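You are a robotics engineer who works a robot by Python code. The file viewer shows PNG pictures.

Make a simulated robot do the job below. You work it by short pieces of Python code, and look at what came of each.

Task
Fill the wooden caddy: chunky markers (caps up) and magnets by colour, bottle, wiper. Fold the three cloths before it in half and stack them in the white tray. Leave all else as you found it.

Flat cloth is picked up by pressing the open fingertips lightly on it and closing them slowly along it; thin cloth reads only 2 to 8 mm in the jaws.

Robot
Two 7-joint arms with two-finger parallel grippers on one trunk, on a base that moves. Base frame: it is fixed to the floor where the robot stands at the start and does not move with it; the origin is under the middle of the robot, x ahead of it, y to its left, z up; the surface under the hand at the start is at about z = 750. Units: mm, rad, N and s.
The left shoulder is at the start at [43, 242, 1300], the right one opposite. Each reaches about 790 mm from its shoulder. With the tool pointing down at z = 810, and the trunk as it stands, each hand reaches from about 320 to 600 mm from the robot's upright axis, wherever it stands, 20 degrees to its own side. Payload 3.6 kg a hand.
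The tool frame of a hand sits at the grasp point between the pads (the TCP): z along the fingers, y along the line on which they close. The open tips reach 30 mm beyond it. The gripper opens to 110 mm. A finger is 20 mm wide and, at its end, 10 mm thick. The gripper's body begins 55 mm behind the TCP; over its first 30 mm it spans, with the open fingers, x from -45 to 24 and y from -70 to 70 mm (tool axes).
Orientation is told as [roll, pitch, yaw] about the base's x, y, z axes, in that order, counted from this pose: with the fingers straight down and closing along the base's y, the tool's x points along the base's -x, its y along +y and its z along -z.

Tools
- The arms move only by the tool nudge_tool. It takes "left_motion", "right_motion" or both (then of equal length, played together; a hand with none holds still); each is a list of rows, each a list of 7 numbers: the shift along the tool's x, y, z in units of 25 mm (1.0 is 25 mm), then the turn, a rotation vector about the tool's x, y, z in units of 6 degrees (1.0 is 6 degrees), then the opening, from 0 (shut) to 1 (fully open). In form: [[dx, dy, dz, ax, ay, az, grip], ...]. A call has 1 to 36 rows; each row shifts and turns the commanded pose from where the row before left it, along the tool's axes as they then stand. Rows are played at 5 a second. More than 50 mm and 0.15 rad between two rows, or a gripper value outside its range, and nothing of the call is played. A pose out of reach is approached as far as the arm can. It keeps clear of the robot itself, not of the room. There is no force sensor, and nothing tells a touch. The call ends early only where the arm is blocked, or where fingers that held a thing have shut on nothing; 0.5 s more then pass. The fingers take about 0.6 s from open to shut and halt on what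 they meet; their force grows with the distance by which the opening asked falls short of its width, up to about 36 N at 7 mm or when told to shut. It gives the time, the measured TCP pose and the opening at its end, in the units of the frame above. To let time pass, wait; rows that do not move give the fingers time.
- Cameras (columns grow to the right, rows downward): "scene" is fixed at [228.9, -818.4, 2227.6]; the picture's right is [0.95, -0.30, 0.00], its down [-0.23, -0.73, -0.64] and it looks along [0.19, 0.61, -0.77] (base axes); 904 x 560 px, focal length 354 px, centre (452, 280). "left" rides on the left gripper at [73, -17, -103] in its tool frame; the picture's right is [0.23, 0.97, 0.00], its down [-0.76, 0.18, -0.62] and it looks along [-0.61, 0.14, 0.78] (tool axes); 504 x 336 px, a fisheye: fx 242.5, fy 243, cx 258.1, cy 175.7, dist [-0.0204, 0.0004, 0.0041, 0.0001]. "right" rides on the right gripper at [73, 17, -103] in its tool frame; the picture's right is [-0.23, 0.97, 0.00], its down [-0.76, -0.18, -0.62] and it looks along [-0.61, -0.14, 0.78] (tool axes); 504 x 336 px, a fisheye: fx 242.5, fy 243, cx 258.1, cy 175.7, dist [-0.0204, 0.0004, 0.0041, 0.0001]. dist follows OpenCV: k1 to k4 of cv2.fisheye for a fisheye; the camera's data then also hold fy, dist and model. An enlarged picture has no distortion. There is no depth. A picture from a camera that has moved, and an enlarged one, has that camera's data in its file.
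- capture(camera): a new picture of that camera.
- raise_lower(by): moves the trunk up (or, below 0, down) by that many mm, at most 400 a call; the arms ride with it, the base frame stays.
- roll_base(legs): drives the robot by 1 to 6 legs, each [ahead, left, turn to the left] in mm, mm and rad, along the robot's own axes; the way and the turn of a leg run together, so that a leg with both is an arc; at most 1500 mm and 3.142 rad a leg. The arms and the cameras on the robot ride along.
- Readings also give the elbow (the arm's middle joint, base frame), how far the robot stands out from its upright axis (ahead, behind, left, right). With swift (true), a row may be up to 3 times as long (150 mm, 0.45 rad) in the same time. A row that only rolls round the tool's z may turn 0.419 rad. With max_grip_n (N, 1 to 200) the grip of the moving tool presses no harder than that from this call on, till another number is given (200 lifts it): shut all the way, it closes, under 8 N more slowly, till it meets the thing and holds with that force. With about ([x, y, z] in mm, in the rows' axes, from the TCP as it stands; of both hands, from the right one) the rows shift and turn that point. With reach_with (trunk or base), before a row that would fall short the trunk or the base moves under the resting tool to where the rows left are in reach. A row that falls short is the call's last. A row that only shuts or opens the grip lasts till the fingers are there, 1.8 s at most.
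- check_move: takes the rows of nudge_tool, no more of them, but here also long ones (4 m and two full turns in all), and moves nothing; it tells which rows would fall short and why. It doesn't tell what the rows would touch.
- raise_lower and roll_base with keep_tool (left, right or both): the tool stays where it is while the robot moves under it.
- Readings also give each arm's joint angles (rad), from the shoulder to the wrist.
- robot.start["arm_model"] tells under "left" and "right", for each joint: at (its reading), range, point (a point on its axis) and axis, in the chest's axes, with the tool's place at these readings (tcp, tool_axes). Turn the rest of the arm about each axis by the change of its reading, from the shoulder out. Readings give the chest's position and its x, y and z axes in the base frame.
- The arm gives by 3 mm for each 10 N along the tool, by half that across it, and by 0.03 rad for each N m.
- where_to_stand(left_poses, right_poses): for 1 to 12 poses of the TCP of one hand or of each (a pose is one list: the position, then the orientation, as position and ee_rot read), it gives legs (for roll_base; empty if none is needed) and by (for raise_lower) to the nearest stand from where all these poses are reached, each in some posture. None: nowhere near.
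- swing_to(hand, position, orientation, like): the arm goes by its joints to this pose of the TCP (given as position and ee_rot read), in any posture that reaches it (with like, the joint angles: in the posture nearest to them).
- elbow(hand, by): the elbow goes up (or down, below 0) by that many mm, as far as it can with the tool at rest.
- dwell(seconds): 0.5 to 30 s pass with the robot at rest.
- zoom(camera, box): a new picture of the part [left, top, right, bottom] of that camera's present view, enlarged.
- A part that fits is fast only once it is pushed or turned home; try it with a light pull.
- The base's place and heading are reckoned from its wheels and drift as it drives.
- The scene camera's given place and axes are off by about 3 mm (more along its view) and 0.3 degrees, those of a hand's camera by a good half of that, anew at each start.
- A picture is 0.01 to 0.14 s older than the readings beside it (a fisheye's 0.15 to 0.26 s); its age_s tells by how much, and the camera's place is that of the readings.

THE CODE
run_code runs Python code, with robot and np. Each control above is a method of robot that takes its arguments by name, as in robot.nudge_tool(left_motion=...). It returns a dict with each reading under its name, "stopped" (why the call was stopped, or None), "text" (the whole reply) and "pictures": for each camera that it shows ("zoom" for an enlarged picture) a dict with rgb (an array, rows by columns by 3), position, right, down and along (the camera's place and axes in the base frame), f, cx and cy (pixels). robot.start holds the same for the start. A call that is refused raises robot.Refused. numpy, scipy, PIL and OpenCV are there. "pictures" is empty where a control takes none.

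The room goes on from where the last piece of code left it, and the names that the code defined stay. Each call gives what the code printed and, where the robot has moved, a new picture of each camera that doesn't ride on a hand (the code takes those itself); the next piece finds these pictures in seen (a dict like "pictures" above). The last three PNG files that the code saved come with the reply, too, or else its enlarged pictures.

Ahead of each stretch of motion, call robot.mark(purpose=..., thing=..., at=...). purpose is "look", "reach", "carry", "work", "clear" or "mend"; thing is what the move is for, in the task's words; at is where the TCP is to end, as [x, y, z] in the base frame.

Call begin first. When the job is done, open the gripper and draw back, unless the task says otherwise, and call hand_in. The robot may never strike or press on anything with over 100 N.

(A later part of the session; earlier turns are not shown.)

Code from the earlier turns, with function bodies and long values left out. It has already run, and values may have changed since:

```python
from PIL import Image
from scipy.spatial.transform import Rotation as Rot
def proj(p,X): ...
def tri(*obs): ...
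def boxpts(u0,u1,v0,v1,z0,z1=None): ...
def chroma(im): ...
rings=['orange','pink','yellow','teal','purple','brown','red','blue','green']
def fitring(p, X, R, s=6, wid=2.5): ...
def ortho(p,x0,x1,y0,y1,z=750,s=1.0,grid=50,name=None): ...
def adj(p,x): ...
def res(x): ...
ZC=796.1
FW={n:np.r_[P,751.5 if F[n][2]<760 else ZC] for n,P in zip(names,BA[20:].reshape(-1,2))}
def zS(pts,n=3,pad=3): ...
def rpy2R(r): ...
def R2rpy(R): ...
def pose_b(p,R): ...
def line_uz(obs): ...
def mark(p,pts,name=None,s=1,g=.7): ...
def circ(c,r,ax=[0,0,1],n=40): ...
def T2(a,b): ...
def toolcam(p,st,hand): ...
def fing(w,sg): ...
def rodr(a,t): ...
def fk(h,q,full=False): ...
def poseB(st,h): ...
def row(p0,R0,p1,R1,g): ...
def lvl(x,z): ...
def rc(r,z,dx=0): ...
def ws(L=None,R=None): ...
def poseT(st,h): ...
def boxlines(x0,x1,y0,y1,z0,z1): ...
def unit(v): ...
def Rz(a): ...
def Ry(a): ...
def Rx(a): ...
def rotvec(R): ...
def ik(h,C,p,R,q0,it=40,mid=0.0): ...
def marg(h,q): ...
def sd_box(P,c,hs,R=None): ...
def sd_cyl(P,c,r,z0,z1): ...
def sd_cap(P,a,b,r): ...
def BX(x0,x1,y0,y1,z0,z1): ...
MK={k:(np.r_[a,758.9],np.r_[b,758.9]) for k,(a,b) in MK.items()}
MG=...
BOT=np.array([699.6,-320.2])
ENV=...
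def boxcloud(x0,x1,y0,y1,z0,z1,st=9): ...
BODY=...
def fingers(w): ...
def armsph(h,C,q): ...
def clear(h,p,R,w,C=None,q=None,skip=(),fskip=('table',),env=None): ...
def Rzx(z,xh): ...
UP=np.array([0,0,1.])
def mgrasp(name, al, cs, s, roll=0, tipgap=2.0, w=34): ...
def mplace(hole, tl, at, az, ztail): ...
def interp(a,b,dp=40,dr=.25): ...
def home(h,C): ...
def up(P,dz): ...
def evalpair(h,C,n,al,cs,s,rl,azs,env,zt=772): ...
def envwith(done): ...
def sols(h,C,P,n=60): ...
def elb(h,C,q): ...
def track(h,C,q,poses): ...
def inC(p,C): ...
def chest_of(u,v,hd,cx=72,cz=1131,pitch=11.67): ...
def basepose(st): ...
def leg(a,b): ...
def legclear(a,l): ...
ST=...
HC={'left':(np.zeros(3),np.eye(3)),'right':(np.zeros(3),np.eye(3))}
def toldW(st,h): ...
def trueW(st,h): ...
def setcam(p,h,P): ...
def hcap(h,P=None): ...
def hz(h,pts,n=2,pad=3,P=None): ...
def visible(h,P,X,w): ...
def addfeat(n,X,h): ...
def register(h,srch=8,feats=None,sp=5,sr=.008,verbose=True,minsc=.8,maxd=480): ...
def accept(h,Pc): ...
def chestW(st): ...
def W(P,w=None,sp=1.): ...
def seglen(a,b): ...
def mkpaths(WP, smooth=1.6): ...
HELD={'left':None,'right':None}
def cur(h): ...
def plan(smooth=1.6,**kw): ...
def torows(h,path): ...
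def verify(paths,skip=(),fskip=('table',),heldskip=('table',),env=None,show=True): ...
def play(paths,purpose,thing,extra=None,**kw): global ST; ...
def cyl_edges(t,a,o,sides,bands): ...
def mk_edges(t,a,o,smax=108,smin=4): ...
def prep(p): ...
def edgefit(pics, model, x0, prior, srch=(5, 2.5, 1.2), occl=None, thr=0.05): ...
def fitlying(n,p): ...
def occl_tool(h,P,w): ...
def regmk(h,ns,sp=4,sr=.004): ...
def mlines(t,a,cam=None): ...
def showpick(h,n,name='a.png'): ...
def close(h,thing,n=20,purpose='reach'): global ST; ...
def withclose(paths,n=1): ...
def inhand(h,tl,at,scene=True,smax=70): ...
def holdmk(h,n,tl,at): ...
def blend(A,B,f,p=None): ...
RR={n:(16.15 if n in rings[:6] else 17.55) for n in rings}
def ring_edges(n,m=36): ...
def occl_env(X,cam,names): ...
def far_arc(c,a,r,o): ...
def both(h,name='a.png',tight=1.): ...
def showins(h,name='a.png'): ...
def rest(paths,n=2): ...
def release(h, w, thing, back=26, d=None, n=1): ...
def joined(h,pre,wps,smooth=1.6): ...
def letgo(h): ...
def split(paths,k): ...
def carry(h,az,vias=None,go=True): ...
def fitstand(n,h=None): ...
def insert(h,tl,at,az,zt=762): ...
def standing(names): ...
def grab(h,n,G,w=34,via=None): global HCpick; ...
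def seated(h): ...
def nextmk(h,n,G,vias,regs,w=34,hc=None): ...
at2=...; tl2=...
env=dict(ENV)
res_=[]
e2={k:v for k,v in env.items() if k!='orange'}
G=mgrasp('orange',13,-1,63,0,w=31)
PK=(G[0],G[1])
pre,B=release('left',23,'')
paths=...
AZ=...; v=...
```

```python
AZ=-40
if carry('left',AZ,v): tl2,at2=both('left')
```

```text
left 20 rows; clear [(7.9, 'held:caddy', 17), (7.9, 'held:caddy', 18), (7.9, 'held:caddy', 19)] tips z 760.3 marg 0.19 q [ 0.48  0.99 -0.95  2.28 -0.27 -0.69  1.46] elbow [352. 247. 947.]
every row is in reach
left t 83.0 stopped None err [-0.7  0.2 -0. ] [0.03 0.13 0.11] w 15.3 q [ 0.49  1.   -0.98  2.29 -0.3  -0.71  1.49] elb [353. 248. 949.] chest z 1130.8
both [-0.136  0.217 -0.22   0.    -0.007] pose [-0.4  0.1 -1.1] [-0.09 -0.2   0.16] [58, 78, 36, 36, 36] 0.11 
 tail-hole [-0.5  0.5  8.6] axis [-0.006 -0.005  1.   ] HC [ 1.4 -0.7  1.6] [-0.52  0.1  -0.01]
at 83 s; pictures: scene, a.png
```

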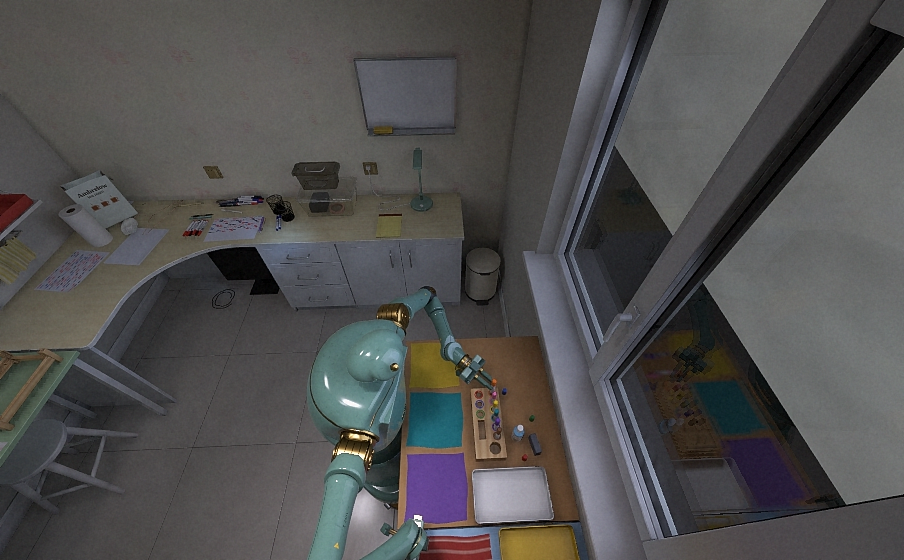

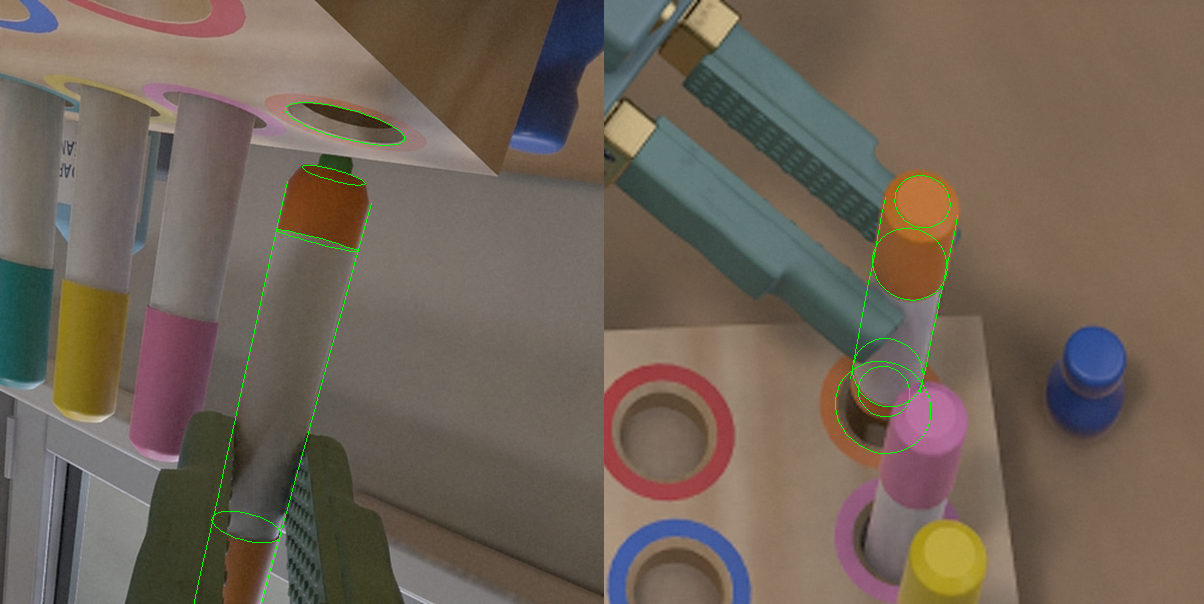

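```python
HCplace=HC['left']
insert('left',tl2,at2,AZ,768)
def Rtilt(az,tau,cs=1):
    # fingers point toward azimuth az, tau from vertical; cs=1: camera under/behind
    H=Rz(az)@[1,0,0];T=np.radians(tau);z=-np.cos(T)*UP+np.sin(T)*H
    return Rzx(z,-cs*(H*np.cos(T)+UP*np.sin(T)))
def upgrasp(c,zg,az,tau,e,cs=1):
    # tool axis passes the thing's axis at height zg, e mm beyond the TCP
    R=Rtilt(az,tau,cs);return np.r_[c[:2],zg]-R[:,2]*e,R
env=dict(ENV);env.update(standing(['orange']));C=chestW(ST)
QL=np.array([1.5,.5,-1.6,1.5,1.9,-1.5,1.8])
for n,h,azs in(('blue','left',(-60,-75,-90,-105)),('green','left',(-45,-60,-75,-90)),('red','right',(-20,0,20,40))):
    for tau in(15,25,35):
        o=[]
        for az in azs:
            P=upgrasp(MG[n],778,az,tau,26);q,e=ik(h,C,*P,QL,it=80,mid=1)
            o.append((az,clear(h,*P,28,C,q,skip=['m'+n],env=env),round(marg(h,q),2) if e<5e-3 else None,round(q[3],1),round(q[5],1)))
        print(n,tau,*o)
for n,h,azs in(('blue','left',(-60,-40,-20)),('green','left',(-60,-40,-20)),('red','right',(0,20,40))):
    for tau in(15,25,35):
        o=[]
        for az in azs:
            P=upgrasp(FW[n],778+28,az,tau,26);q,e=ik(h,C,*P,QL,it=80,mid=1)
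            o.append((az,clear(h,*P,24,C,q,skip=['caddy'],env=env),round(marg(h,q),2) if e<5e-3 else None,round(q[3],1),round(q[5],1)))
        print('place',n,tau,*o)
```

```text
left 6 rows; clear [(7.8, 'spink', 1), (7.8, 'spink', 2), (7.8, 'spink', 3)] tips z 819.8 marg 0.24 q [ 0.42  0.94 -0.96  2.18 -0.46 -0.61  1.55] elbow [342. 240. 932.]
every row is in reach
left t 84.6 stopped None err [ 0.6 -0.6  0. ] [-0.09 -0.02 -0.23] w 15.3 q [ 0.43  0.95 -0.99  2.17 -0.48 -0.61  1.57] elb [344. 241. 935.] chest z 1131.4
tail [  0.6  -0.8 -28.1] [-0.     0.002  1.   ]
blue 15 (-60, (-4.1, 'sorange'), np.float64(0.83), np.float64(1.7), np.float64(-1.4)) (-75, (-2.5, 'sorange'), np.float64(0.89), np.float64(1.6), np.float64(-1.4)) (-90, (5.9, 'caddy'), np.float64(0.95), np.float64(1.6), np.float64(-1.5)) (-105, (3.9, 'caddy'), np.float64(0.97), np.float64(1.5), np.float64(-1.6))
blue 25 (-60, (-3.9, 'sorange'), np.float64(0.74), np.float64(1.8), np.float64(-1.1)) (-75, (3.2, 'caddy'), np.float64(0.83), np.float64(1.7), np.float64(-1.2)) (-90, (5.9, 'caddy'), np.float64(0.94), np.float64(1.6), np.float64(-1.3)) (-105, (3.9, 'caddy'), np.float64(0.86), np.float64(1.4), np.float64(-1.4))
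blue 35 (-60, (-0.8, 'caddy'), np.float64(0.69), np.float64(1.8), np.float64(-0.9)) (-75, (3.3, 'caddy'), np.float64(0.81), np.float64(1.7), np.float64(-0.9)) (-90, (5.9, 'caddy'), np.float64(0.89), np.float64(1.6), np.float64(-1.1)) (-105, (4.0, 'caddy'), np.float64(0.71), np.float64(1.4), np.float64(-1.4))
green 15 (-45, (30.2, 'spink'), np.float64(0.59), np.float64(0.9), np.float64(-1.4)) (-60, (31.5, 'sill'), np.float64(0.58), np.float64(0.9), np.float64(-1.4)) (-75, (20.2, 'sill'), np.float64(0.55), np.float64(0.8), np.float64(-1.5)) (-90, (6.2, 'sill'), np.float64(0.48), np.float64(0.6), np.float64(-1.5))
green 25 (-45, (16.9, 'sorange'), np.float64(0.73), np.float64(1.2), np.float64(-1.2)) (-60, (40.5, 'sorange'), np.float64(0.72), np.float64(1.1), np.float64(-1.2)) (-75, (29.1, 'sill'), np.float64(0.68), np.float64(0.9), np.float64(-1.3)) (-90, (5.4, 'sill'), np.float64(0.59), np.float64(0.7), np.float64(-1.4))
green 35 (-45, (2.4, 'sorange'), np.float64(0.83), np.float64(1.3), np.float64(-1.0)) (-60, (33.0, 'caddy'), np.float64(0.83), np.float64(1.2), np.float64(-1.0)) (-75, (37.5, 'sill'), np.float64(0.77), np.float64(1.0), np.float64(-1.1)) (-90, (5.5, 'sill'), np.float64(0.66), np.float64(0.8), np.float64(-1.3))
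red 15 (-20, (-5.0, 'sbrown'), np.float64(0.64), np.float64(1.2), np.float64(-1.5)) (0, (11.3, 'tray'), np.float64(0.69), np.float64(1.2), np.float64(-1.4)) (20, (8.5, 'tray'), np.float64(0.72), np.float64(1.2), np.float64(-1.4)) (40, (8.9, 'tray'), np.float64(0.72), np.float64(1.1), np.float64(-1.4))
red 25 (-20, (-6.8, 'sbrown'), np.float64(0.68), np.float64(1.3), np.float64(-1.4)) (0, (11.3, 'tray'), np.float64(0.78), np.float64(1.4), np.float64(-1.3)) (20, (8.0, 'tray'), np.float64(0.83), np.float64(1.4), np.float64(-1.2)) (40, (7.5, 'tray'), np.float64(0.84), np.float64(1.3), np.float64(-1.2))
red 35 (-20, (-6.0, 'sbrown'), np.float64(0.7), np.float64(1.4), np.float64(-1.4)) (0, (10.6, 'tray'), np.float64(0.84), np.float64(1.5), np.float64(-1.2)) (20, (6.8, 'tray'), np.float64(0.92), np.float64(1.5), np.float64(-1.0)) (40, (5.8, 'tray'), np.float64(0.93), np.float64(1.4), np.float64(-0.9))
place blue 15 (-60, (14.0, 'sorange'), np.float64(0.44), np.float64(2.1), np.float64(-1.5)) (-40, (19.1, 'sorange'), np.float64(0.42), np.float64(2.1), np.float64(-1.6)) (-20, (29.4, 'spink'), np.float64(0.42), np.float64(2.1), np.float64(-1.6))
place blue 25 (-60, (15.2, 'sorange'), np.float64(0.34), np.float64(2.2), np.float64(-1.3)) (-40, (24.0, 'spink'), np.float64(0.3), np.float64(2.2), np.float64(-1.5)) (-20, (29.4, 'spink'), np.float64(0.31), np.float64(2.2), np.float64(-1.7))
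place blue 35 (-60, (18.3, 'sorange'), np.float64(0.28), np.float64(2.2), np.float64(-1.1)) (-40, (24.2, 'spink'), np.float64(0.22), np.float64(2.3), np.float64(-1.4)) (-20, (29.7, 'spink'), np.float64(0.24), np.float64(2.3), np.float64(-1.7))
place green 15 (-60, (14.9, 'spink'), np.float64(0.53), np.float64(2.0), np.float64(-1.5)) (-40, (20.4, 'spink'), np.float64(0.51), np.float64(2.0), np.float64(-1.6)) (-20, (28.8, 'syellow'), np.float64(0.52), np.float64(2.0), np.float64(-1.6))
place green 25 (-60, (15.9, 'spink'), np.float64(0.42), np.float64(2.1), np.float64(-1.4)) (-40, (24.5, 'syellow'), np.float64(0.39), np.float64(2.1), np.float64(-1.5)) (-20, (28.8, 'syellow'), np.float64(0.41), np.float64(2.1), np.float64(-1.7))
place green 35 (-60, (17.8, 'spink'), np.float64(0.34), np.float64(2.2), np.float64(-1.2)) (-40, (24.7, 'syellow'), np.float64(0.3), np.float64(2.2), np.float64(-1.5)) (-20, (29.0, 'syellow'), np.float64(0.33), np.float64(2.2), np.float64(-1.8))
place red 15 (0, (36.4, 'sorange'), np.float64(0.25), np.float64(1.5), np.float64(-1.6)) (20, (31.0, 'spink'), np.float64(0.32), np.float64(1.6), np.float64(-1.6)) (40, (19.9, 'spink'), np.float64(0.38), np.float64(1.6), np.float64(-1.6))
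place red 25 (0, (36.3, 'sorange'), np.float64(0.25), np.float64(1.6), np.float64(-1.7)) (20, (30.9, 'spink'), np.float64(0.37), np.float64(1.7), np.float64(-1.5)) (40, (26.8, 'sorange'), np.float64(0.46), np.float64(1.7), np.float64(-1.4))
place red 35 (0, (36.6, 'sorange'), np.float64(0.24), np.float64(1.7), np.float64(-1.8)) (20, (31.1, 'spink'), np.float64(0.4), np.float64(1.8), np.float64(-1.6)) (40, (27.0, 'sorange'), np.float64(0.54), np.float64(1.8), np.float64(-1.3))
at 85 s; pictures: scene, a.png
```

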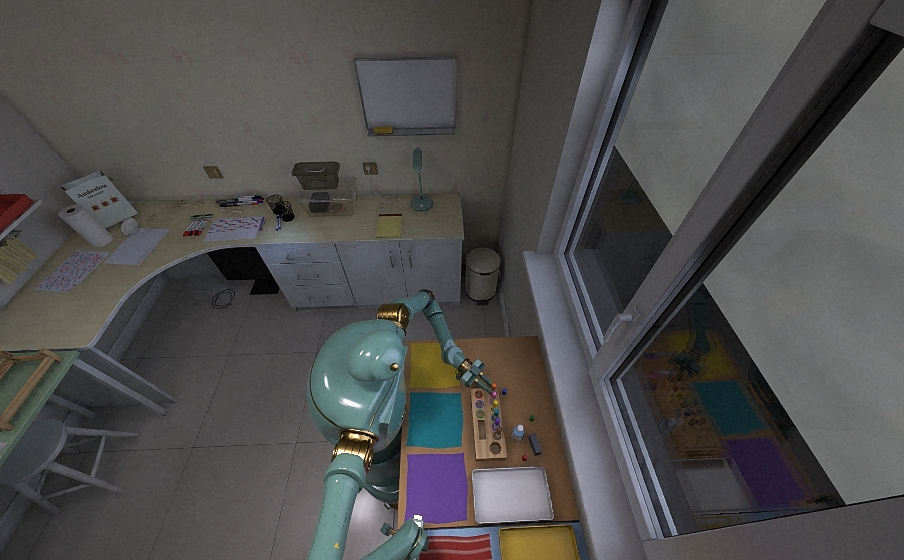

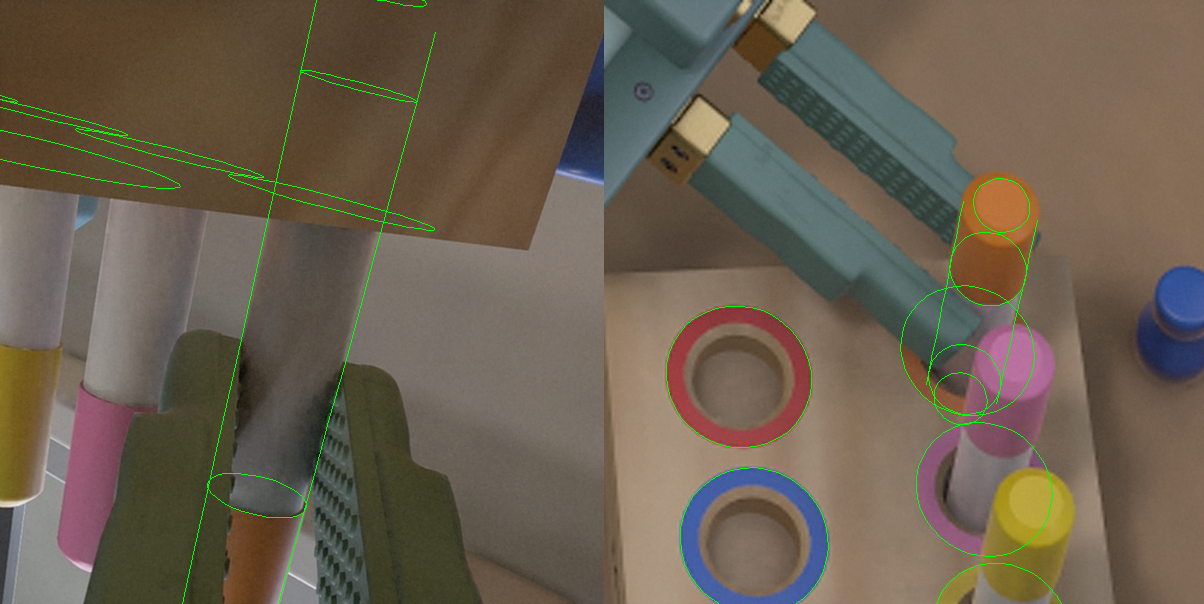

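```python
n0=letgo('left');pre,B=release('left',23,'',back=30,d=-cur('left')[1][:,2]+[0,0,.25])
HC['left']=(np.array([0,-3.5,3.2]),Rot.from_rotvec(np.radians([-.35,-.2,.45])).as_matrix())
c=cur('left');pre=[(c[0],c[1],23.)];B=(c[0]+unit(-c[1][:,2]+[0,0,.25])*30,c[1])
PK=upgrasp(MG['green'],777,-65,30,25)
paths=rest(joined('left',pre,[W(B,23,.5),W(blend(B,PK,.3,[625,-85,875]),28),W(blend(B,PK,.8,[715,-140,865])),W((PK[0]+[-8,16,50],PK[1])),W((PK[0]+[-2,4,26],PK[1]),28,.6)]))
PROF=[(0,9.3),(12,9.3),(19,5.5),(25,7.7),(31,7.7),(32,6.8)]
def mglines(b,a=UP): return [circ(b+a*z,r,a) for z,r in PROF]
if verify(paths,skip=['sorange']):
    a,b=split(paths,3)
    play(a,'clear','orange marker');play(b,'reach','green magnet')
    b0=np.r_[MG['green'],750]
    p=hz('left',[b0,b0+[0,0,32]],3,pad=20);im=mark(p,mglines(b0),None,1.4)
    Image.fromarray(np.hstack([im,mark(p,[],None,1.4)])).save('a.png');pg=p
    mark(zS(boxpts(540,790,-410,-130,750,875)),[np.r_[MG[k],782] for k in MG],'b.png',1.3)
```

```text
left 15 rows; clear [(4.6, 'spink', 0), (10.9, 'spink', 1), (13.9, 'mgreen', 12)] tips z 793.7 marg 0.23 q [ 1.6   0.4  -1.74  1.18  1.86 -0.9   0.02] elbow [ 546.   59. 1071.]
every row is in reach
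left t 85.9 stopped None err [-0.4 -0.2 -0. ] [0.14 0.17 0.37] w 23.4 q [ 0.4   1.03 -0.97  2.26 -0.44 -0.64  1.57] elb [337. 258. 953.] chest z 1131.4
left t 88.5 stopped None err [-0.9 -0.5  1. ] [-0.12 -0.2  -0.17] w 27.3 q [ 1.58  0.42 -1.72  1.19  1.85 -0.92  0.01] elb [ 545.   63. 1067.] chest z 1131.4
at 89 s; pictures: scene, a.png, b.png
```

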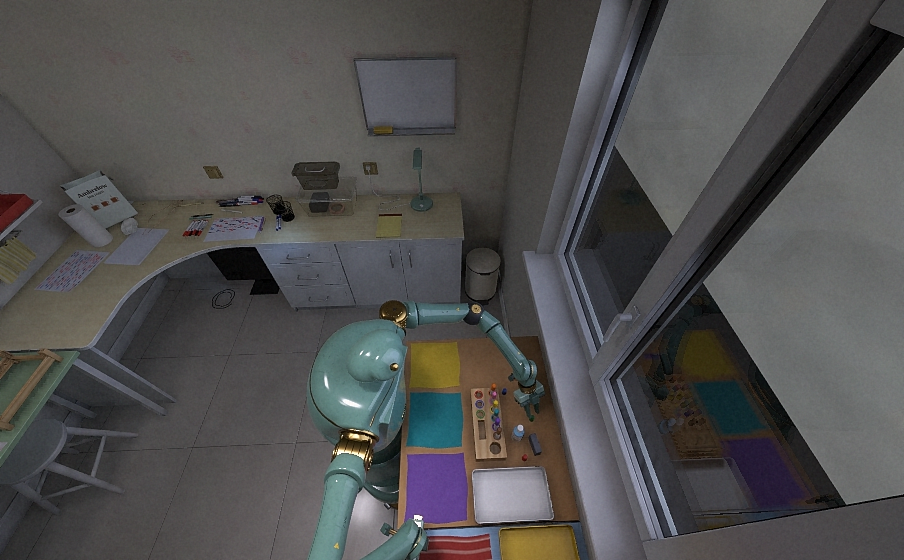

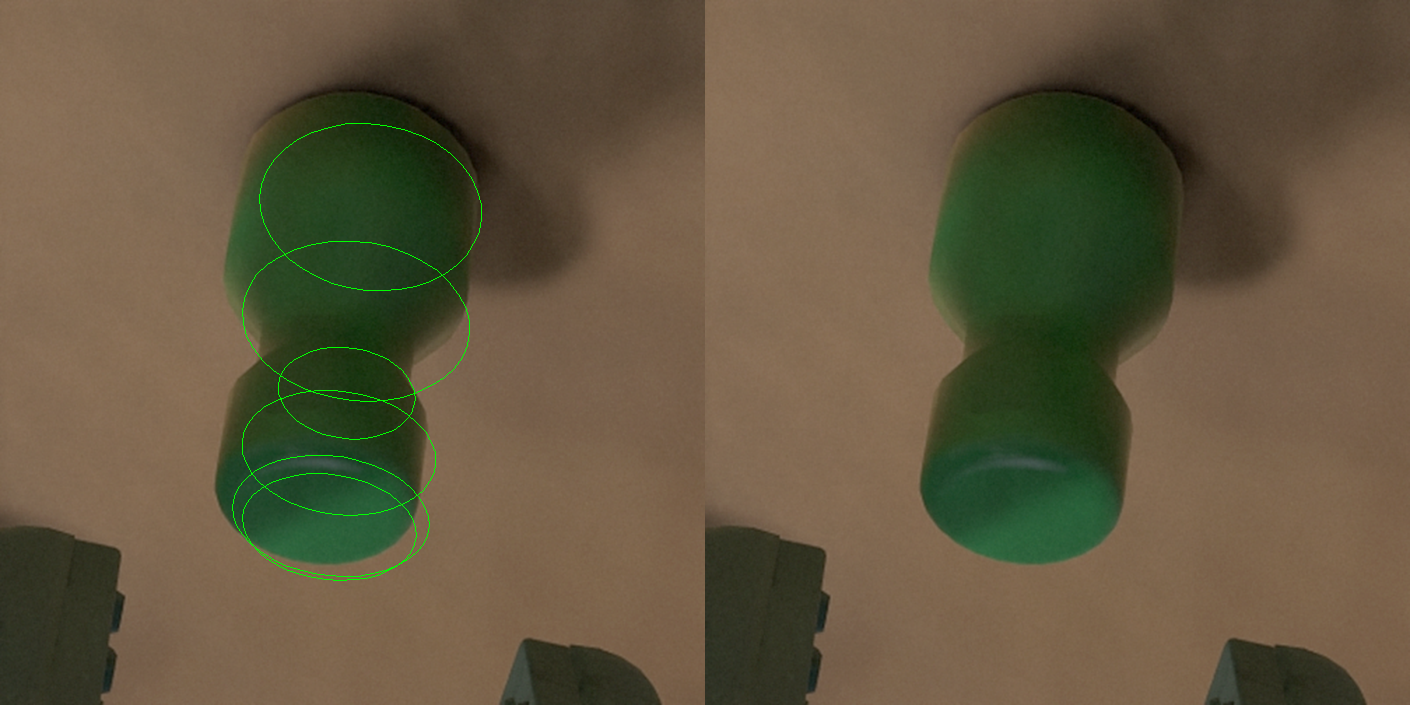

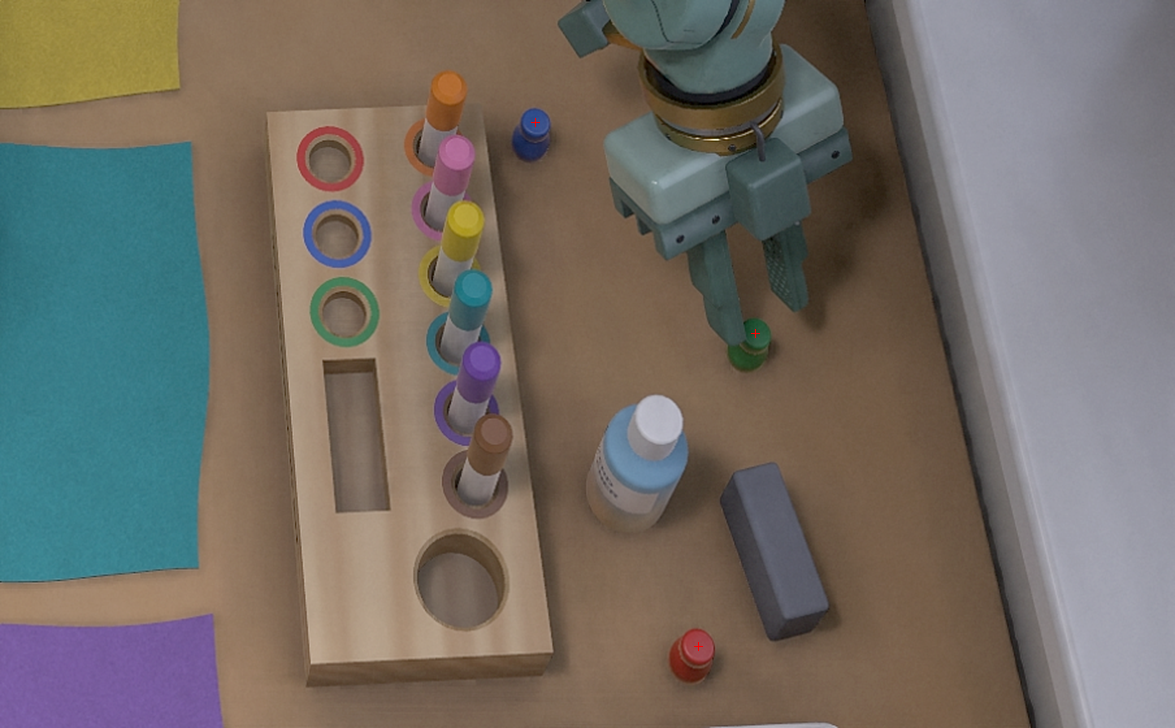

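```python
PROF=[(.5,9.6),(12,10),(19,6),(24,8),(31,8),(32,7)]
def near_arc(c,a,r,o):
    v=o-c;v=unit(v-a*(v@a));n=np.cross(a,v)
    return [(c+r*(np.cos(an)*v+np.sin(an)*n),-np.sin(an)*v+np.cos(an)*n) for an in np.radians(np.linspace(-65,65,12))]
def mg_edges(b,a,o,scene=False):
    E=cyl_edges(b,a,o,[(2,11,10),(3.5,11,10),(25,30.5,8),(26.5,30.5,8)],[])+near_arc(b+a*.8,a,9.8,o)
    return E+far_arc(b+a*31.2,a,7.8,o)
def regmg(h,n):
    P=trueW(ST,h);w=ST[h+'_gripper_width'];b0=np.r_[MG[n],750.]
    p=hz(h,[b0,b0+[0,0,32]],3,pad=20)
    def model(x,i):
        cam=setcam(p,h,(P[0]+x,P[1]));return cam,mg_edges(b0,UP,cam['position'])
    x,inf=edgefit([p],model,np.zeros(3),np.array([1.,1.,1.]),srch=(4.5,3,2,1.2),occl=occl_tool(h,P,w))
    Q=(P[0]+x,P[1]);accept(h,Q);print('regmg',x.round(1),inf['n'],inf['med'],'HC',HC[h][0].round(1))
    mark(setcam(p,h,Q),mglines(b0),'b.png',1.)
    return inf['med']<.35
def grabup(h,name,PK,w,base,pts,r,wr,n=15,via=None):
    paths=withclose(plan(smooth=1.2,**{h:([W((PK[0]+via,PK[1]),w,.3)] if via is not None else [])+[W(PK,w,.3)]}))
    if not verify(paths,skip=[name[0]]): return False
    play(paths,'reach',name[1],max_grip_n=n)
    if not wr[0]<ST[h+'_gripper_width']<wr[1]: print('BAD GRASP');return False
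    P=trueW(ST,h);tl=P[1].T@(base-P[0]);at=P[1].T@UP;tl[1]=0;at[1]=0;at=unit(at)
    HELD[h]=dict(w=ST[h+'_gripper_width'],pts=tl+at*np.array(pts,float)[:,None],r=r,tl=tl,at=at,n=name[2],thing=name[1]);ENV.pop(name[0]);return True
def bothup(h,hole,edges,lines,H,name='a.png',piv=27):
    tl,at=HELD[h]['tl'],HELD[h]['at']
    P=trueW(ST,h);w=ST[h+'_gripper_width'];t=P[1]@tl+P[0];a=P[1]@at
    pics=[hz(h,[t-a*22,t+a*H],2,pad=22),zS([t-a*10,t+a*H],4,pad=8)]
    rs=[n for n in rings if ('s'+n not in ENV) and ('p'+n not in ENV) and any(visible(h,P,FW[n]+[x,y,0],w) for x,y in((12,0),(0,12),(0,-12)))]
    for n in rs: pics.append(hz(h,boxpts(FW[n][0]-20,FW[n][0]+20,FW[n][1]-20,FW[n][1]+20,ZC),1,pad=3))
    ex=unit(np.cross([0,1,0],at))
    def PP(x): return (P[0]+x[5:8],Rot.from_rotvec(x[8:11]).as_matrix()@P[1])
    def M(x):
        g=tl+at*piv+at*x[0]+ex*x[1]+np.array([0,x[2],0]);b=unit(at+ex*x[3]+np.array([0,x[4],0]));return g-b*piv,b
    RE={n:ring_edges(n) for n in rs}
    def model(x,i):
        Q=PP(x);cam=pics[1] if i==1 else setcam(pics[i],h,Q)
        if i>=2: return cam,RE[rs[i-2]]
        t,b=M(x);return cam,edges(Q[1]@t+Q[0],Q[1]@b,cam['position'],i==1)
    ot=occl_tool(h,P,w);st=[k for k in ENV if k[0] in 'sp' and k!='sill'];r=HELD[h]['r'];hp=HELD[h]['pts']@P[1].T+P[0]
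    def oc(i,X,cam):
        if ot(i,X,cam) or occl_env(X,cam,st): return True
        if i>=2:
            S=X+np.arange(2,160,2.5)[:,None]*unit(cam['position']-X);return sd_cap(S,hp[0],hp[-1],r).min()<3
        return False
    x,inf=edgefit(pics,model,np.zeros(11),np.array([1.5,1.5,.4,.02,.004,2.5,2.5,2.5,.005,.005,.005]),srch=(3.5,2.5,1.5,1.2),occl=oc)
    t,b=M(x);Q=PP(x);tw=Q[1]@t+Q[0];bw=Q[1]@b;accept(h,Q)
    print('both',x[:5].round(3),'pose',x[5:8].round(1),np.degrees(x[8:]).round(2),inf['n'],inf['med'],'\n base-hole',(tw-hole).round(1),'axis',bw.round(3),'HC',HC[h][0].round(1),np.degrees(rotvec(HC[h][1])).round(2))
    pics[0]=setcam(pics[0],h,Q)
    ims=[mark(p,lines(tw,bw)+[circ(FW[k],RR[k]) for k in rings],None,s) for p,s in zip(pics[:2],(1.2,605/560))]
    Image.fromarray(np.hstack([ims[0][:604],ims[1][:604,190:790]])).save(name)
    HELD[h].update(tl=t,at=b);return t,b
HCplace=(np.array([.9,-1.2,2.4]),Rot.from_rotvec(np.radians([-.45,.2,-.15])).as_matrix())
def carryup(h,hole,az,vias,z=805,go=True,hc=None):
    HC[h]=hc or HC[h];PL=mplace(hole,HELD[h]['tl'],HELD[h]['at'],az,z);c=cur(h)
    paths=rest(plan(**{h:vias(c,PL)+[W(up(PL,16),0),W(PL,0,.45)]}))
    if verify(paths) and go: play(paths,'carry',HELD[h]['thing']);return True
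if regmg('left','green') and grabup('left',('mgreen','green magnet','green'),PK,28,np.r_[MG['green'],750],[9,16,24],10,(12,17.5)):
    AZ=-45
    v=lambda c,PL:[W((c[0]+[-3,8,35],c[1]),0,.6),W(blend(c,PL,.2,[700,-130,880])),W(blend(c,PL,.55,[620,-85,890])),W(blend(c,PL,.9,[550,-135,885]))]
    if carryup('left',FW['green'],AZ,v,hc=HCplace,go=False): pass
```

```text
regmg [ 2.8 -2.1 -0.7] [54] 0.26 HC [ 2.8 -5.6  2.5]
left 5 rows; clear [(32.7, 'sill', 0), (37.7, 'sill', 1), (44.0, 'sill', 2)] tips z 767.7 marg 0.77 q [ 1.53  0.37 -1.71  1.1   1.84 -0.88 -0.03] elbow [ 544.   48. 1052.]
every row is in reach
left t 90.6 stopped None err [ 0.3  0.3 -0.4] [-0.16 -0.11 -0.23] w 14.7 q [ 1.52  0.39 -1.7   1.13  1.83 -0.89 -0.04] elb [ 542.   55. 1050.] chest z 1131.4
left 15 rows; clear [(7.9, 'held:caddy', 12), (7.9, 'held:caddy', 13), (7.9, 'held:caddy', 14)] tips z 775.4 marg 0.14 q [ 1.65  0.58 -1.85  2.21  1.15 -1.34  1.61] elbow [ 536.  113. 1087.]
every row is in reach
at 91 s; pictures: scene, b.png
```

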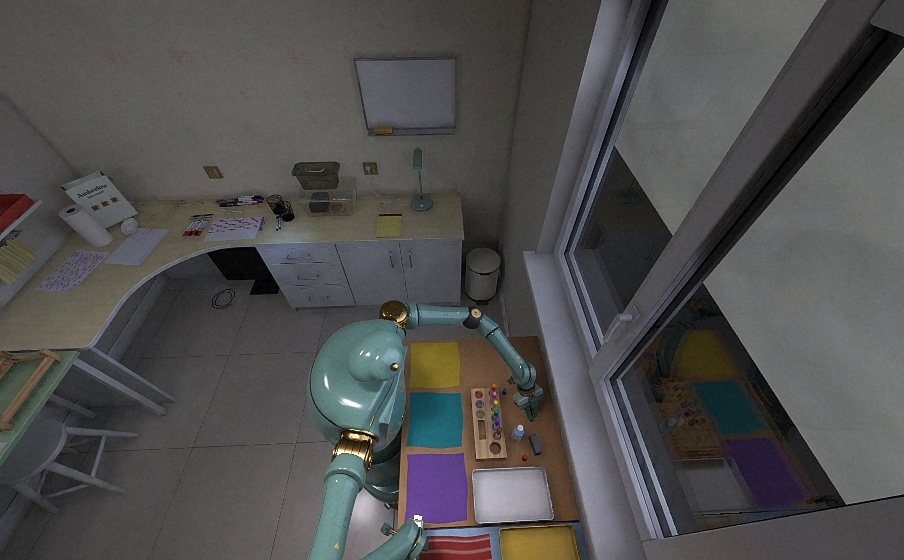

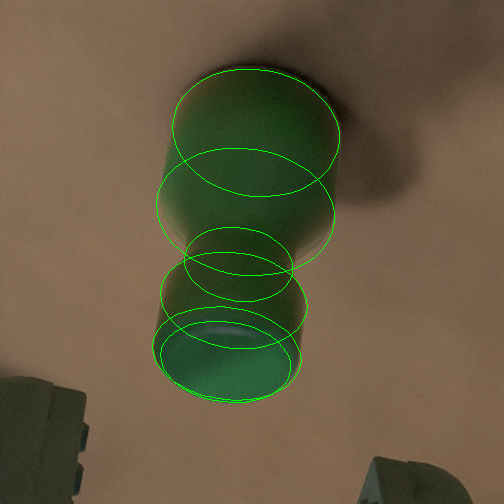

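```python
def clearall(h,p,R,w,C,q,skip,fskip,heldskip,env):
    B=BODY[h]@R.T+p;Fg=fingers(w)@R.T+p;S,r,_=armsph(h,C,q);out={}
    Hp=HELD[h]['pts']@R.T+p if HELD[h] and HELD[h].get('pts') is not None else None
    for k,f in env.items():
        out[k]=min(f(B).min(),(f(S)-r).min(),1e3 if (k in skip or k in fskip) else f(Fg).min())
        if Hp is not None and k not in heldskip: out['held:'+k]=f(Hp).min()-HELD[h]['r']
    return out
MINC=3.
def verify(paths,skip=(),fskip=('table',),heldskip=('table',),env=None,minc=None):
    C=chestW(ST);env=env or ENV;ok=True;QS={}
    for h,path in paths.items():
        q=np.array(ST[h+'_joint angles']);best={};mm=9;QS[h]=[]
        for k,(p,R,w) in enumerate(path):
            q,e=ik(h,C,p,R,q,mid=1);mm=min(mm,marg(h,q));QS[h].append(q)
            wv=max(w,HELD[h]['w']) if HELD[h] else w
            for n,c in clearall(h,p,R,wv,C,q,skip,fskip,heldskip,env).items():
                if n not in best or c<best[n][0]: best[n]=(round(float(c),1),n,k)
            if e>5e-3: print(' ik miss',k,round(e,3))
        tips=min((fingers(w)@R.T+p)[:,2].min() for p,R,w in path);o=sorted(best.values())
        print(h,len(path),'rows; clear',[x for x in o[:5] if x[0]<40],'tips z',round(tips,1),'marg',round(mm,2),'q',q.round(2),'elbow',elb(h,C,q).round())
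        if o[0][0]<(MINC if minc is None else minc): ok=False;print('TOO CLOSE')
    global VQ; VQ=QS
    r=robot.check_move(**{h+'_motion':torows(h,p)[:36] for h,p in paths.items()}); print(r['text'])
    return ok and 'every row' in r['text']
if carryup('left',FW['green'],AZ,v,hc=HCplace): bothup('left',FW['green'],mg_edges,mglines,32)
```

```text
left 15 rows; clear [(7.9, 'held:caddy', 12), (23.0, 'sorange', 7), (25.3, 'held:sorange', 7), (26.2, 'caddy', 12), (27.8, 'syellow', 10)] tips z 775.4 marg 0.14 q [ 1.65  0.58 -1.85  2.21  1.15 -1.34  1.61] elbow [ 536.  113. 1087.]
every row is in reach
left t 93.7 stopped None err [ 0.5 -0.7  0.5] [ 0.34  0.14 -0.08] w 14.4 q [ 1.65  0.58 -1.84  2.21  1.16 -1.36  1.61] elb [ 536.  112. 1084.] chest z 1130.4
both [-1.443  2.297 -0.36  -0.047  0.001] pose [-0.  -0.8 -0.9] [-0.15  0.32  0.13] [33, 27, 36, 36, 27] 0.06 
 base-hole [ 2.3 -4.2  6.9] axis [-0.024  0.03   0.999] HC [ 0.9 -2.   1.5] [-0.6   0.52 -0.02]
at 94 s; pictures: scene, a.png
```

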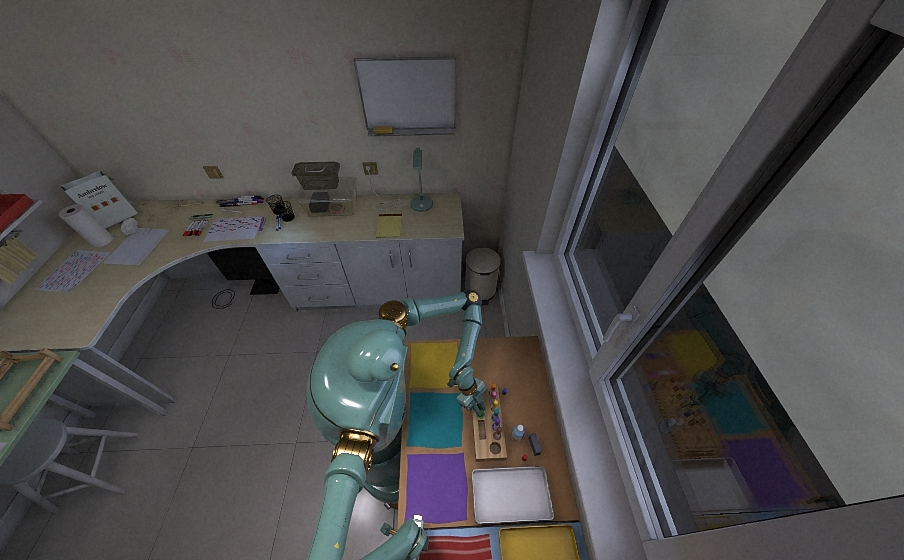

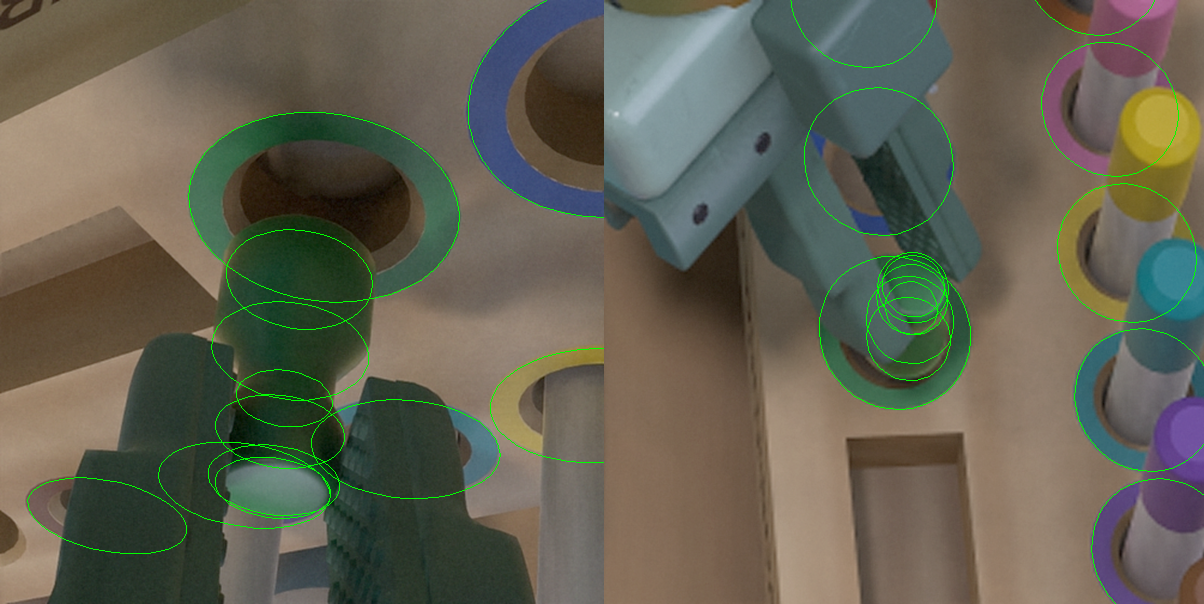

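```python
P=trueW(ST,'left');t=P[1]@HELD['left']['tl']+P[0]
ph=hz('left',[t-UP*4,t+UP*34],4,pad=10);ps=zS([t-UP*4,t+UP*34],8,pad=3)
R_=Rtilt(-65,30);tl0=np.array([0,0,25.])-27*R_.T@UP;at0=R_.T@UP
tw=P[1]@tl0+P[0];aw=P[1]@at0;print(tw-FW['green'],aw)
Image.fromarray(np.hstack([mark(ph,[],None,1.4,.55),mark(ph,mglines(tw,aw),None,1.4,.55)])).save('a.png')
uv=proj(ps,t+UP*15).astype(int);cr=lambda im:im[(uv[1]-70)*5:(uv[1]+70)*5,(uv[0]-70)*5:(uv[0]+70)*5]
Image.fromarray(np.hstack([cr(mark(ps,[],None,5,.55)),cr(mark(ps,[mglines(tw,aw)[i] for i in(0,5)],None,5,.55))])).save('b.png')
```

```text
[ 0.123 -1.419  8.079] [ 0.006 -0.001  1.   ]
at 94 s; pictures: a.png, b.png
```

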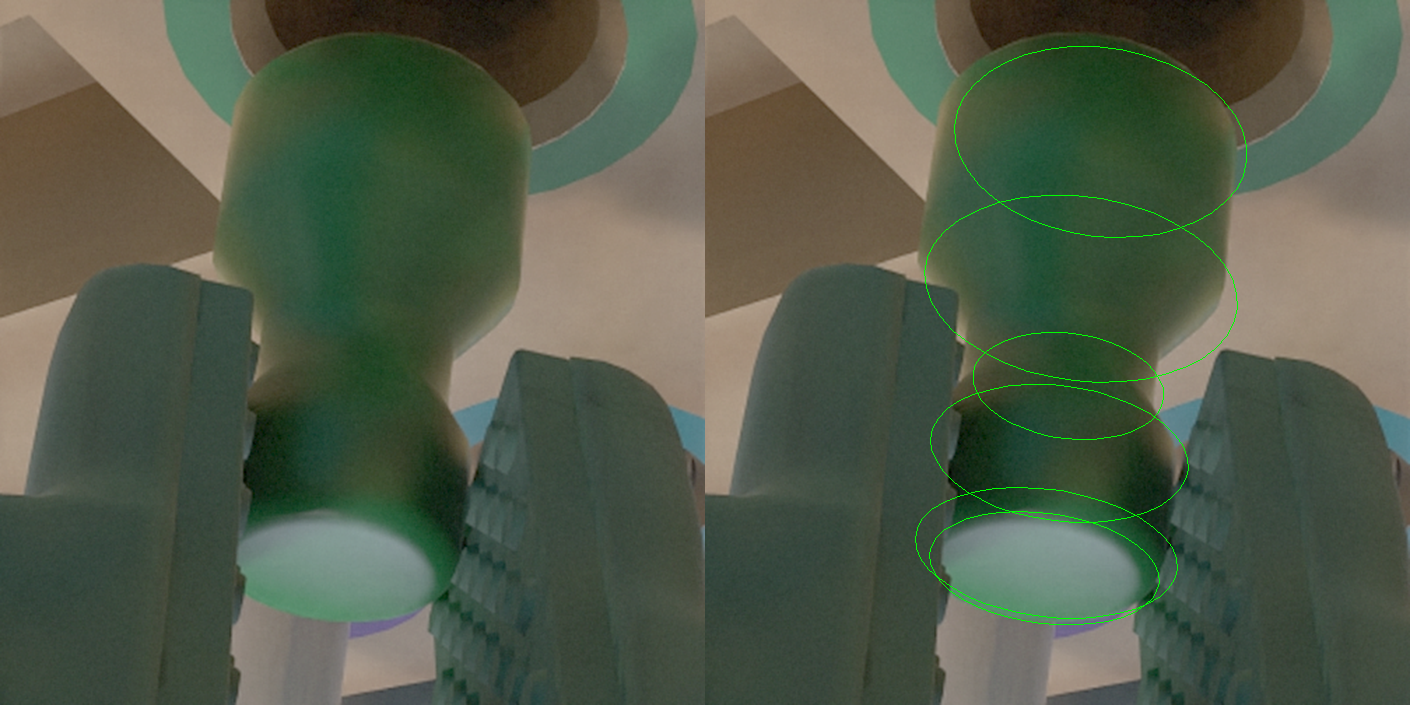

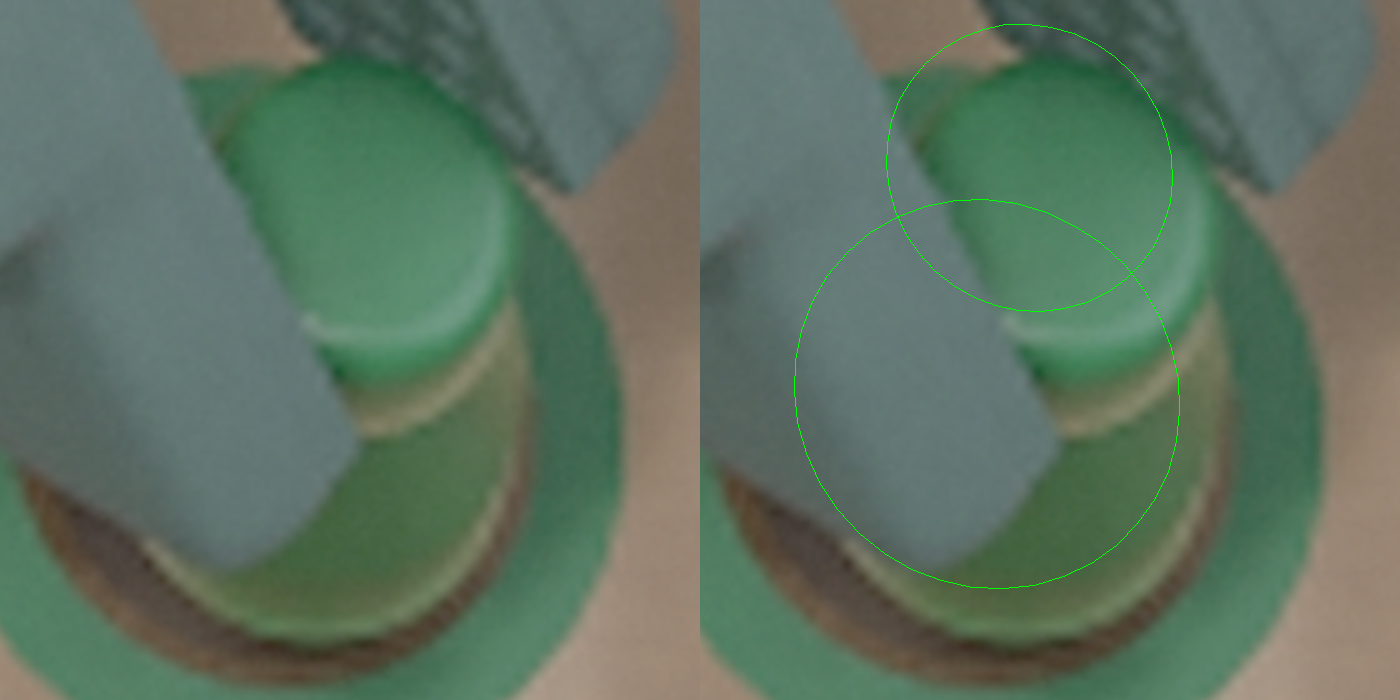

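```python
o=uv-70
top=tri((ph,np.array([345,563])/1.4),(ps,o+np.array([365,205])/5));bas=tri((ph,np.array([381,129])/1.4),(ps,o+np.array([325,440])/5))
print(top[0]-FW['green'],top[1],bas[0]-FW['green'],bas[1])
aw=unit(unit(top[0]-bas[0])+2*UP);tw=(top[0]+bas[0])/2-aw*16.4
HELD['left'].update(tl=P[1].T@(tw-P[0]),at=P[1].T@aw);print(tw-FW['green'],aw)
def insertup(h,hole,az,z,H,lines,go=True):
    tl,at=HELD[h]['tl'],HELD[h]['at']
    P1=mplace(hole,tl,at,az,800);P2=mplace(hole,tl,at,az,z)
    paths=plan(smooth=1.,**{h:[W(P1,0,.1),W(up(P1,-6),0,.12),W(up(P2,3),0,.2),W(P2,0,.08)]})
    if not(verify(paths,heldskip=('table','caddy'),minc=2) and go): return False
    play(paths,'carry',HELD[h]['thing'])
    P=trueW(ST,h);t=P[1]@tl+P[0];a=P[1]@at;print('base',(t-hole).round(1),a.round(3))
    pics=[hz(h,[t,t+a*H],2,pad=30),zS([t,t+a*H],3,pad=10)]
    ims=[mark(p,lines(t,a)+[circ(FW[k],RR[k]) for k in rings],None,s) for p,s in zip(pics,(1.2,605/560))]
    Image.fromarray(np.hstack([ims[0][:604],ims[1][:604,190:790]])).save('a.png');return seated(h)
print(insertup('left',FW['green'],AZ,783,32,mglines))
```

```text
[ 2.138 -2.612 38.262] [0.138 0.138] [ 1.608 -3.234  5.723] [0.595 0.595]
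[ 1.784 -3.028  5.593] [0.005 0.006 1.   ]
left 5 rows; clear [(7.0, 'caddy', 4), (28.7, 'syellow', 0), (30.5, 'spink', 4), (33.2, 'steal', 0), (39.3, 'held:syellow', 0)] tips z 803.1 marg 0.31 q [ 1.61  0.58 -1.86  2.19  1.11 -1.33  1.59] elbow [ 534.  113. 1072.]
every row is in reach
left t 95.0 stopped None err [-0.6 -0.1  1.5] [-0.36 -0.03  0.39] w 14.4 q [ 1.62  0.57 -1.88  2.2   1.09 -1.34  1.62] elb [ 535.  112. 1075.] chest z 1130.8
base [ -0.5  -0.3 -11.5] [-0.     0.006  1.   ]
True
at 95 s; pictures: scene, a.png
```

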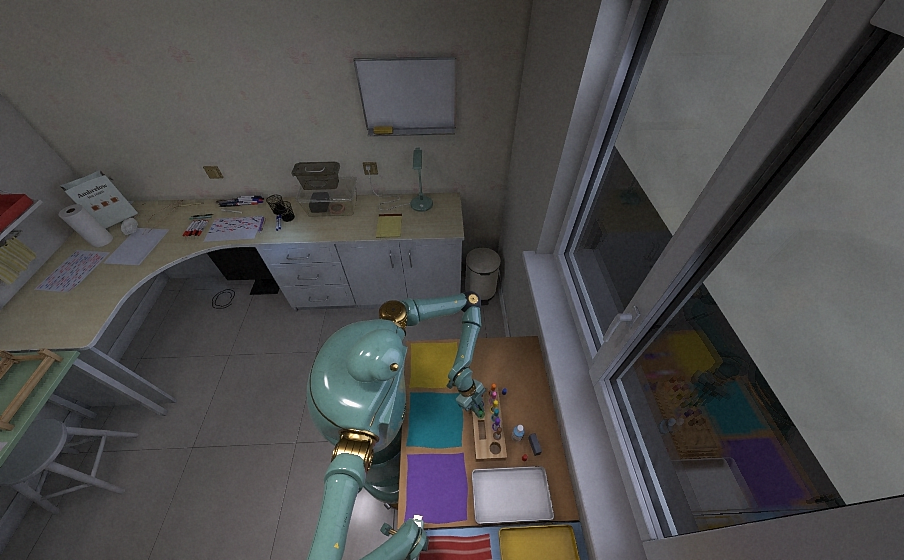

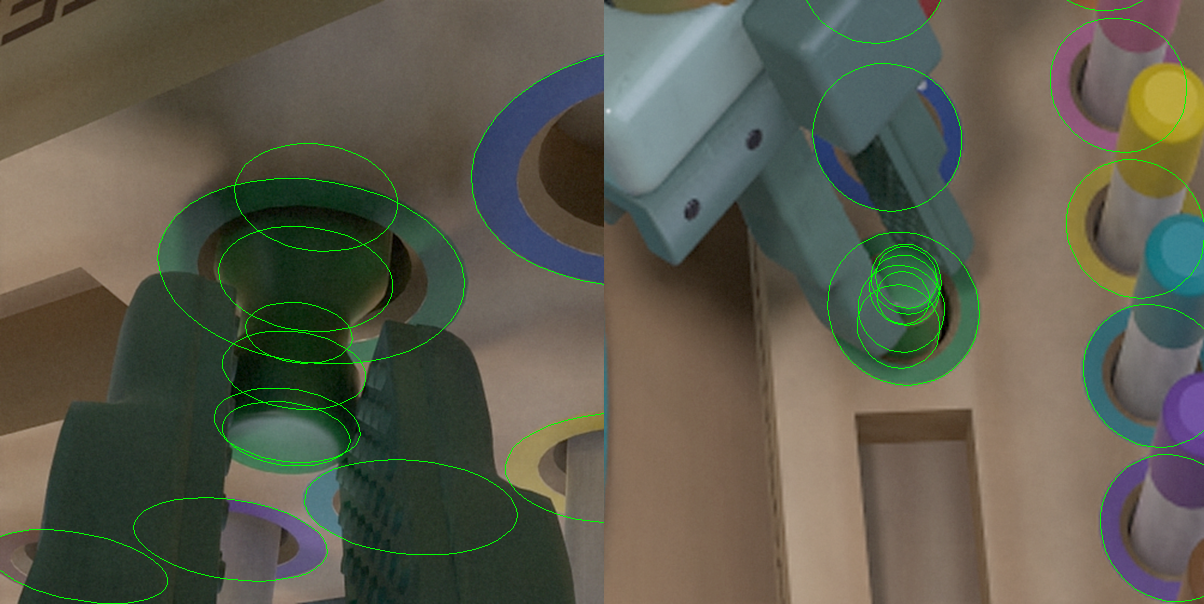

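```python
def letgoup(h,key,f): HELD[h]=None;ENV[key]=f
HCplace=HC['left']
letgoup('left','pgreen',lambda P:sd_cyl(P,FW['green'],8,796,818))
HC['left']=(np.array([.8,-3.5,3.5]),Rot.from_rotvec(np.radians([-.35,-.2,.45])).as_matrix())
pre,B=release('left',24,'',back=24,d=-cur('left')[1][:,2]+[0,0,.3])
PK=upgrasp(MG['blue'],777,-90,30,25)
paths=rest(joined('left',pre,[W(B,24,.45),W(blend(B,PK,.25,[555,-140,880]),26),W(blend(B,PK,.75,[630,-75,880])),W((PK[0]+[2,22,52],PK[1])),W((PK[0]+[1,6,27],PK[1]),26,.6)]))
if verify(paths,skip=['pgreen']):
    a,b=split(paths,3)
    play(a,'clear','green magnet');play(b,'reach','blue magnet')
    Pc=register('left',srch=6,sp=2,sr=.004)
    b0=np.r_[MG['blue'],750];P=trueW(ST,'left')
    ph=hz('left',[b0,b0+[0,0,32]],3,pad=30);ps=zS([b0,b0+[0,0,60]],4,pad=8)
    FG=[g@P[1].T+P[0] for g in fing(28,1)+fing(28,-1)]
    Image.fromarray(np.hstack([mark(ph,mglines(b0)+boxlines(531,645.9,-402.7,-132.9,750,ZC),None,1.2)[:604],mark(ps,FG+mglines(b0)[-1:],None,605/560)[:604,190:790]])).save('a.png')
    mark(zS(boxpts(540,640,-330,-140,796,820)),[circ(FW['green']+[0,0,21],7)],'b.png')
```

```text
left 14 rows; clear [(8.1, 'caddy', 13), (14.5, 'mblue', 11), (16.1, 'sorange', 5), (25.9, 'syellow', 0), (27.3, 'spink', 3)] tips z 794.7 marg 0.17 q [ 1.68  0.82 -1.87  1.61  2.13 -0.93 -0.56] elbow [ 505.  182. 1096.]
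every row is in reach
left t 96.3 stopped None err [-0.2  0.3 -0.9] [-0.11 -0.06  0.07] w 24.6 q [ 1.66  0.63 -1.87  2.26  1.13 -1.35  1.61] elb [ 532.  126. 1087.] chest z 1130.7
left t 98.7 stopped None err [ 0.9 -0.8 -0.2] [ 0.26 -0.   -0.32] w 24.6 q [ 1.62  0.83 -1.8   1.6   2.1  -0.98 -0.55] elb [ 503.  184. 1087.] chest z 1131.6
left reg [('t1', 0.94, 2.0), ('t4', 0.89, 0.3), ('red', 0.93, 1.2), ('blue', 0.93, 0.3)] 
  true-told [ 2.7 -3.4  3.1] [-0.12 -0.14  0.62] sd [0.6 0.9 0.6] [0.26 0.15 0.11] true [ 679.7 -121.   825.1]
at 99 s; pictures: scene, a.png, b.png
```

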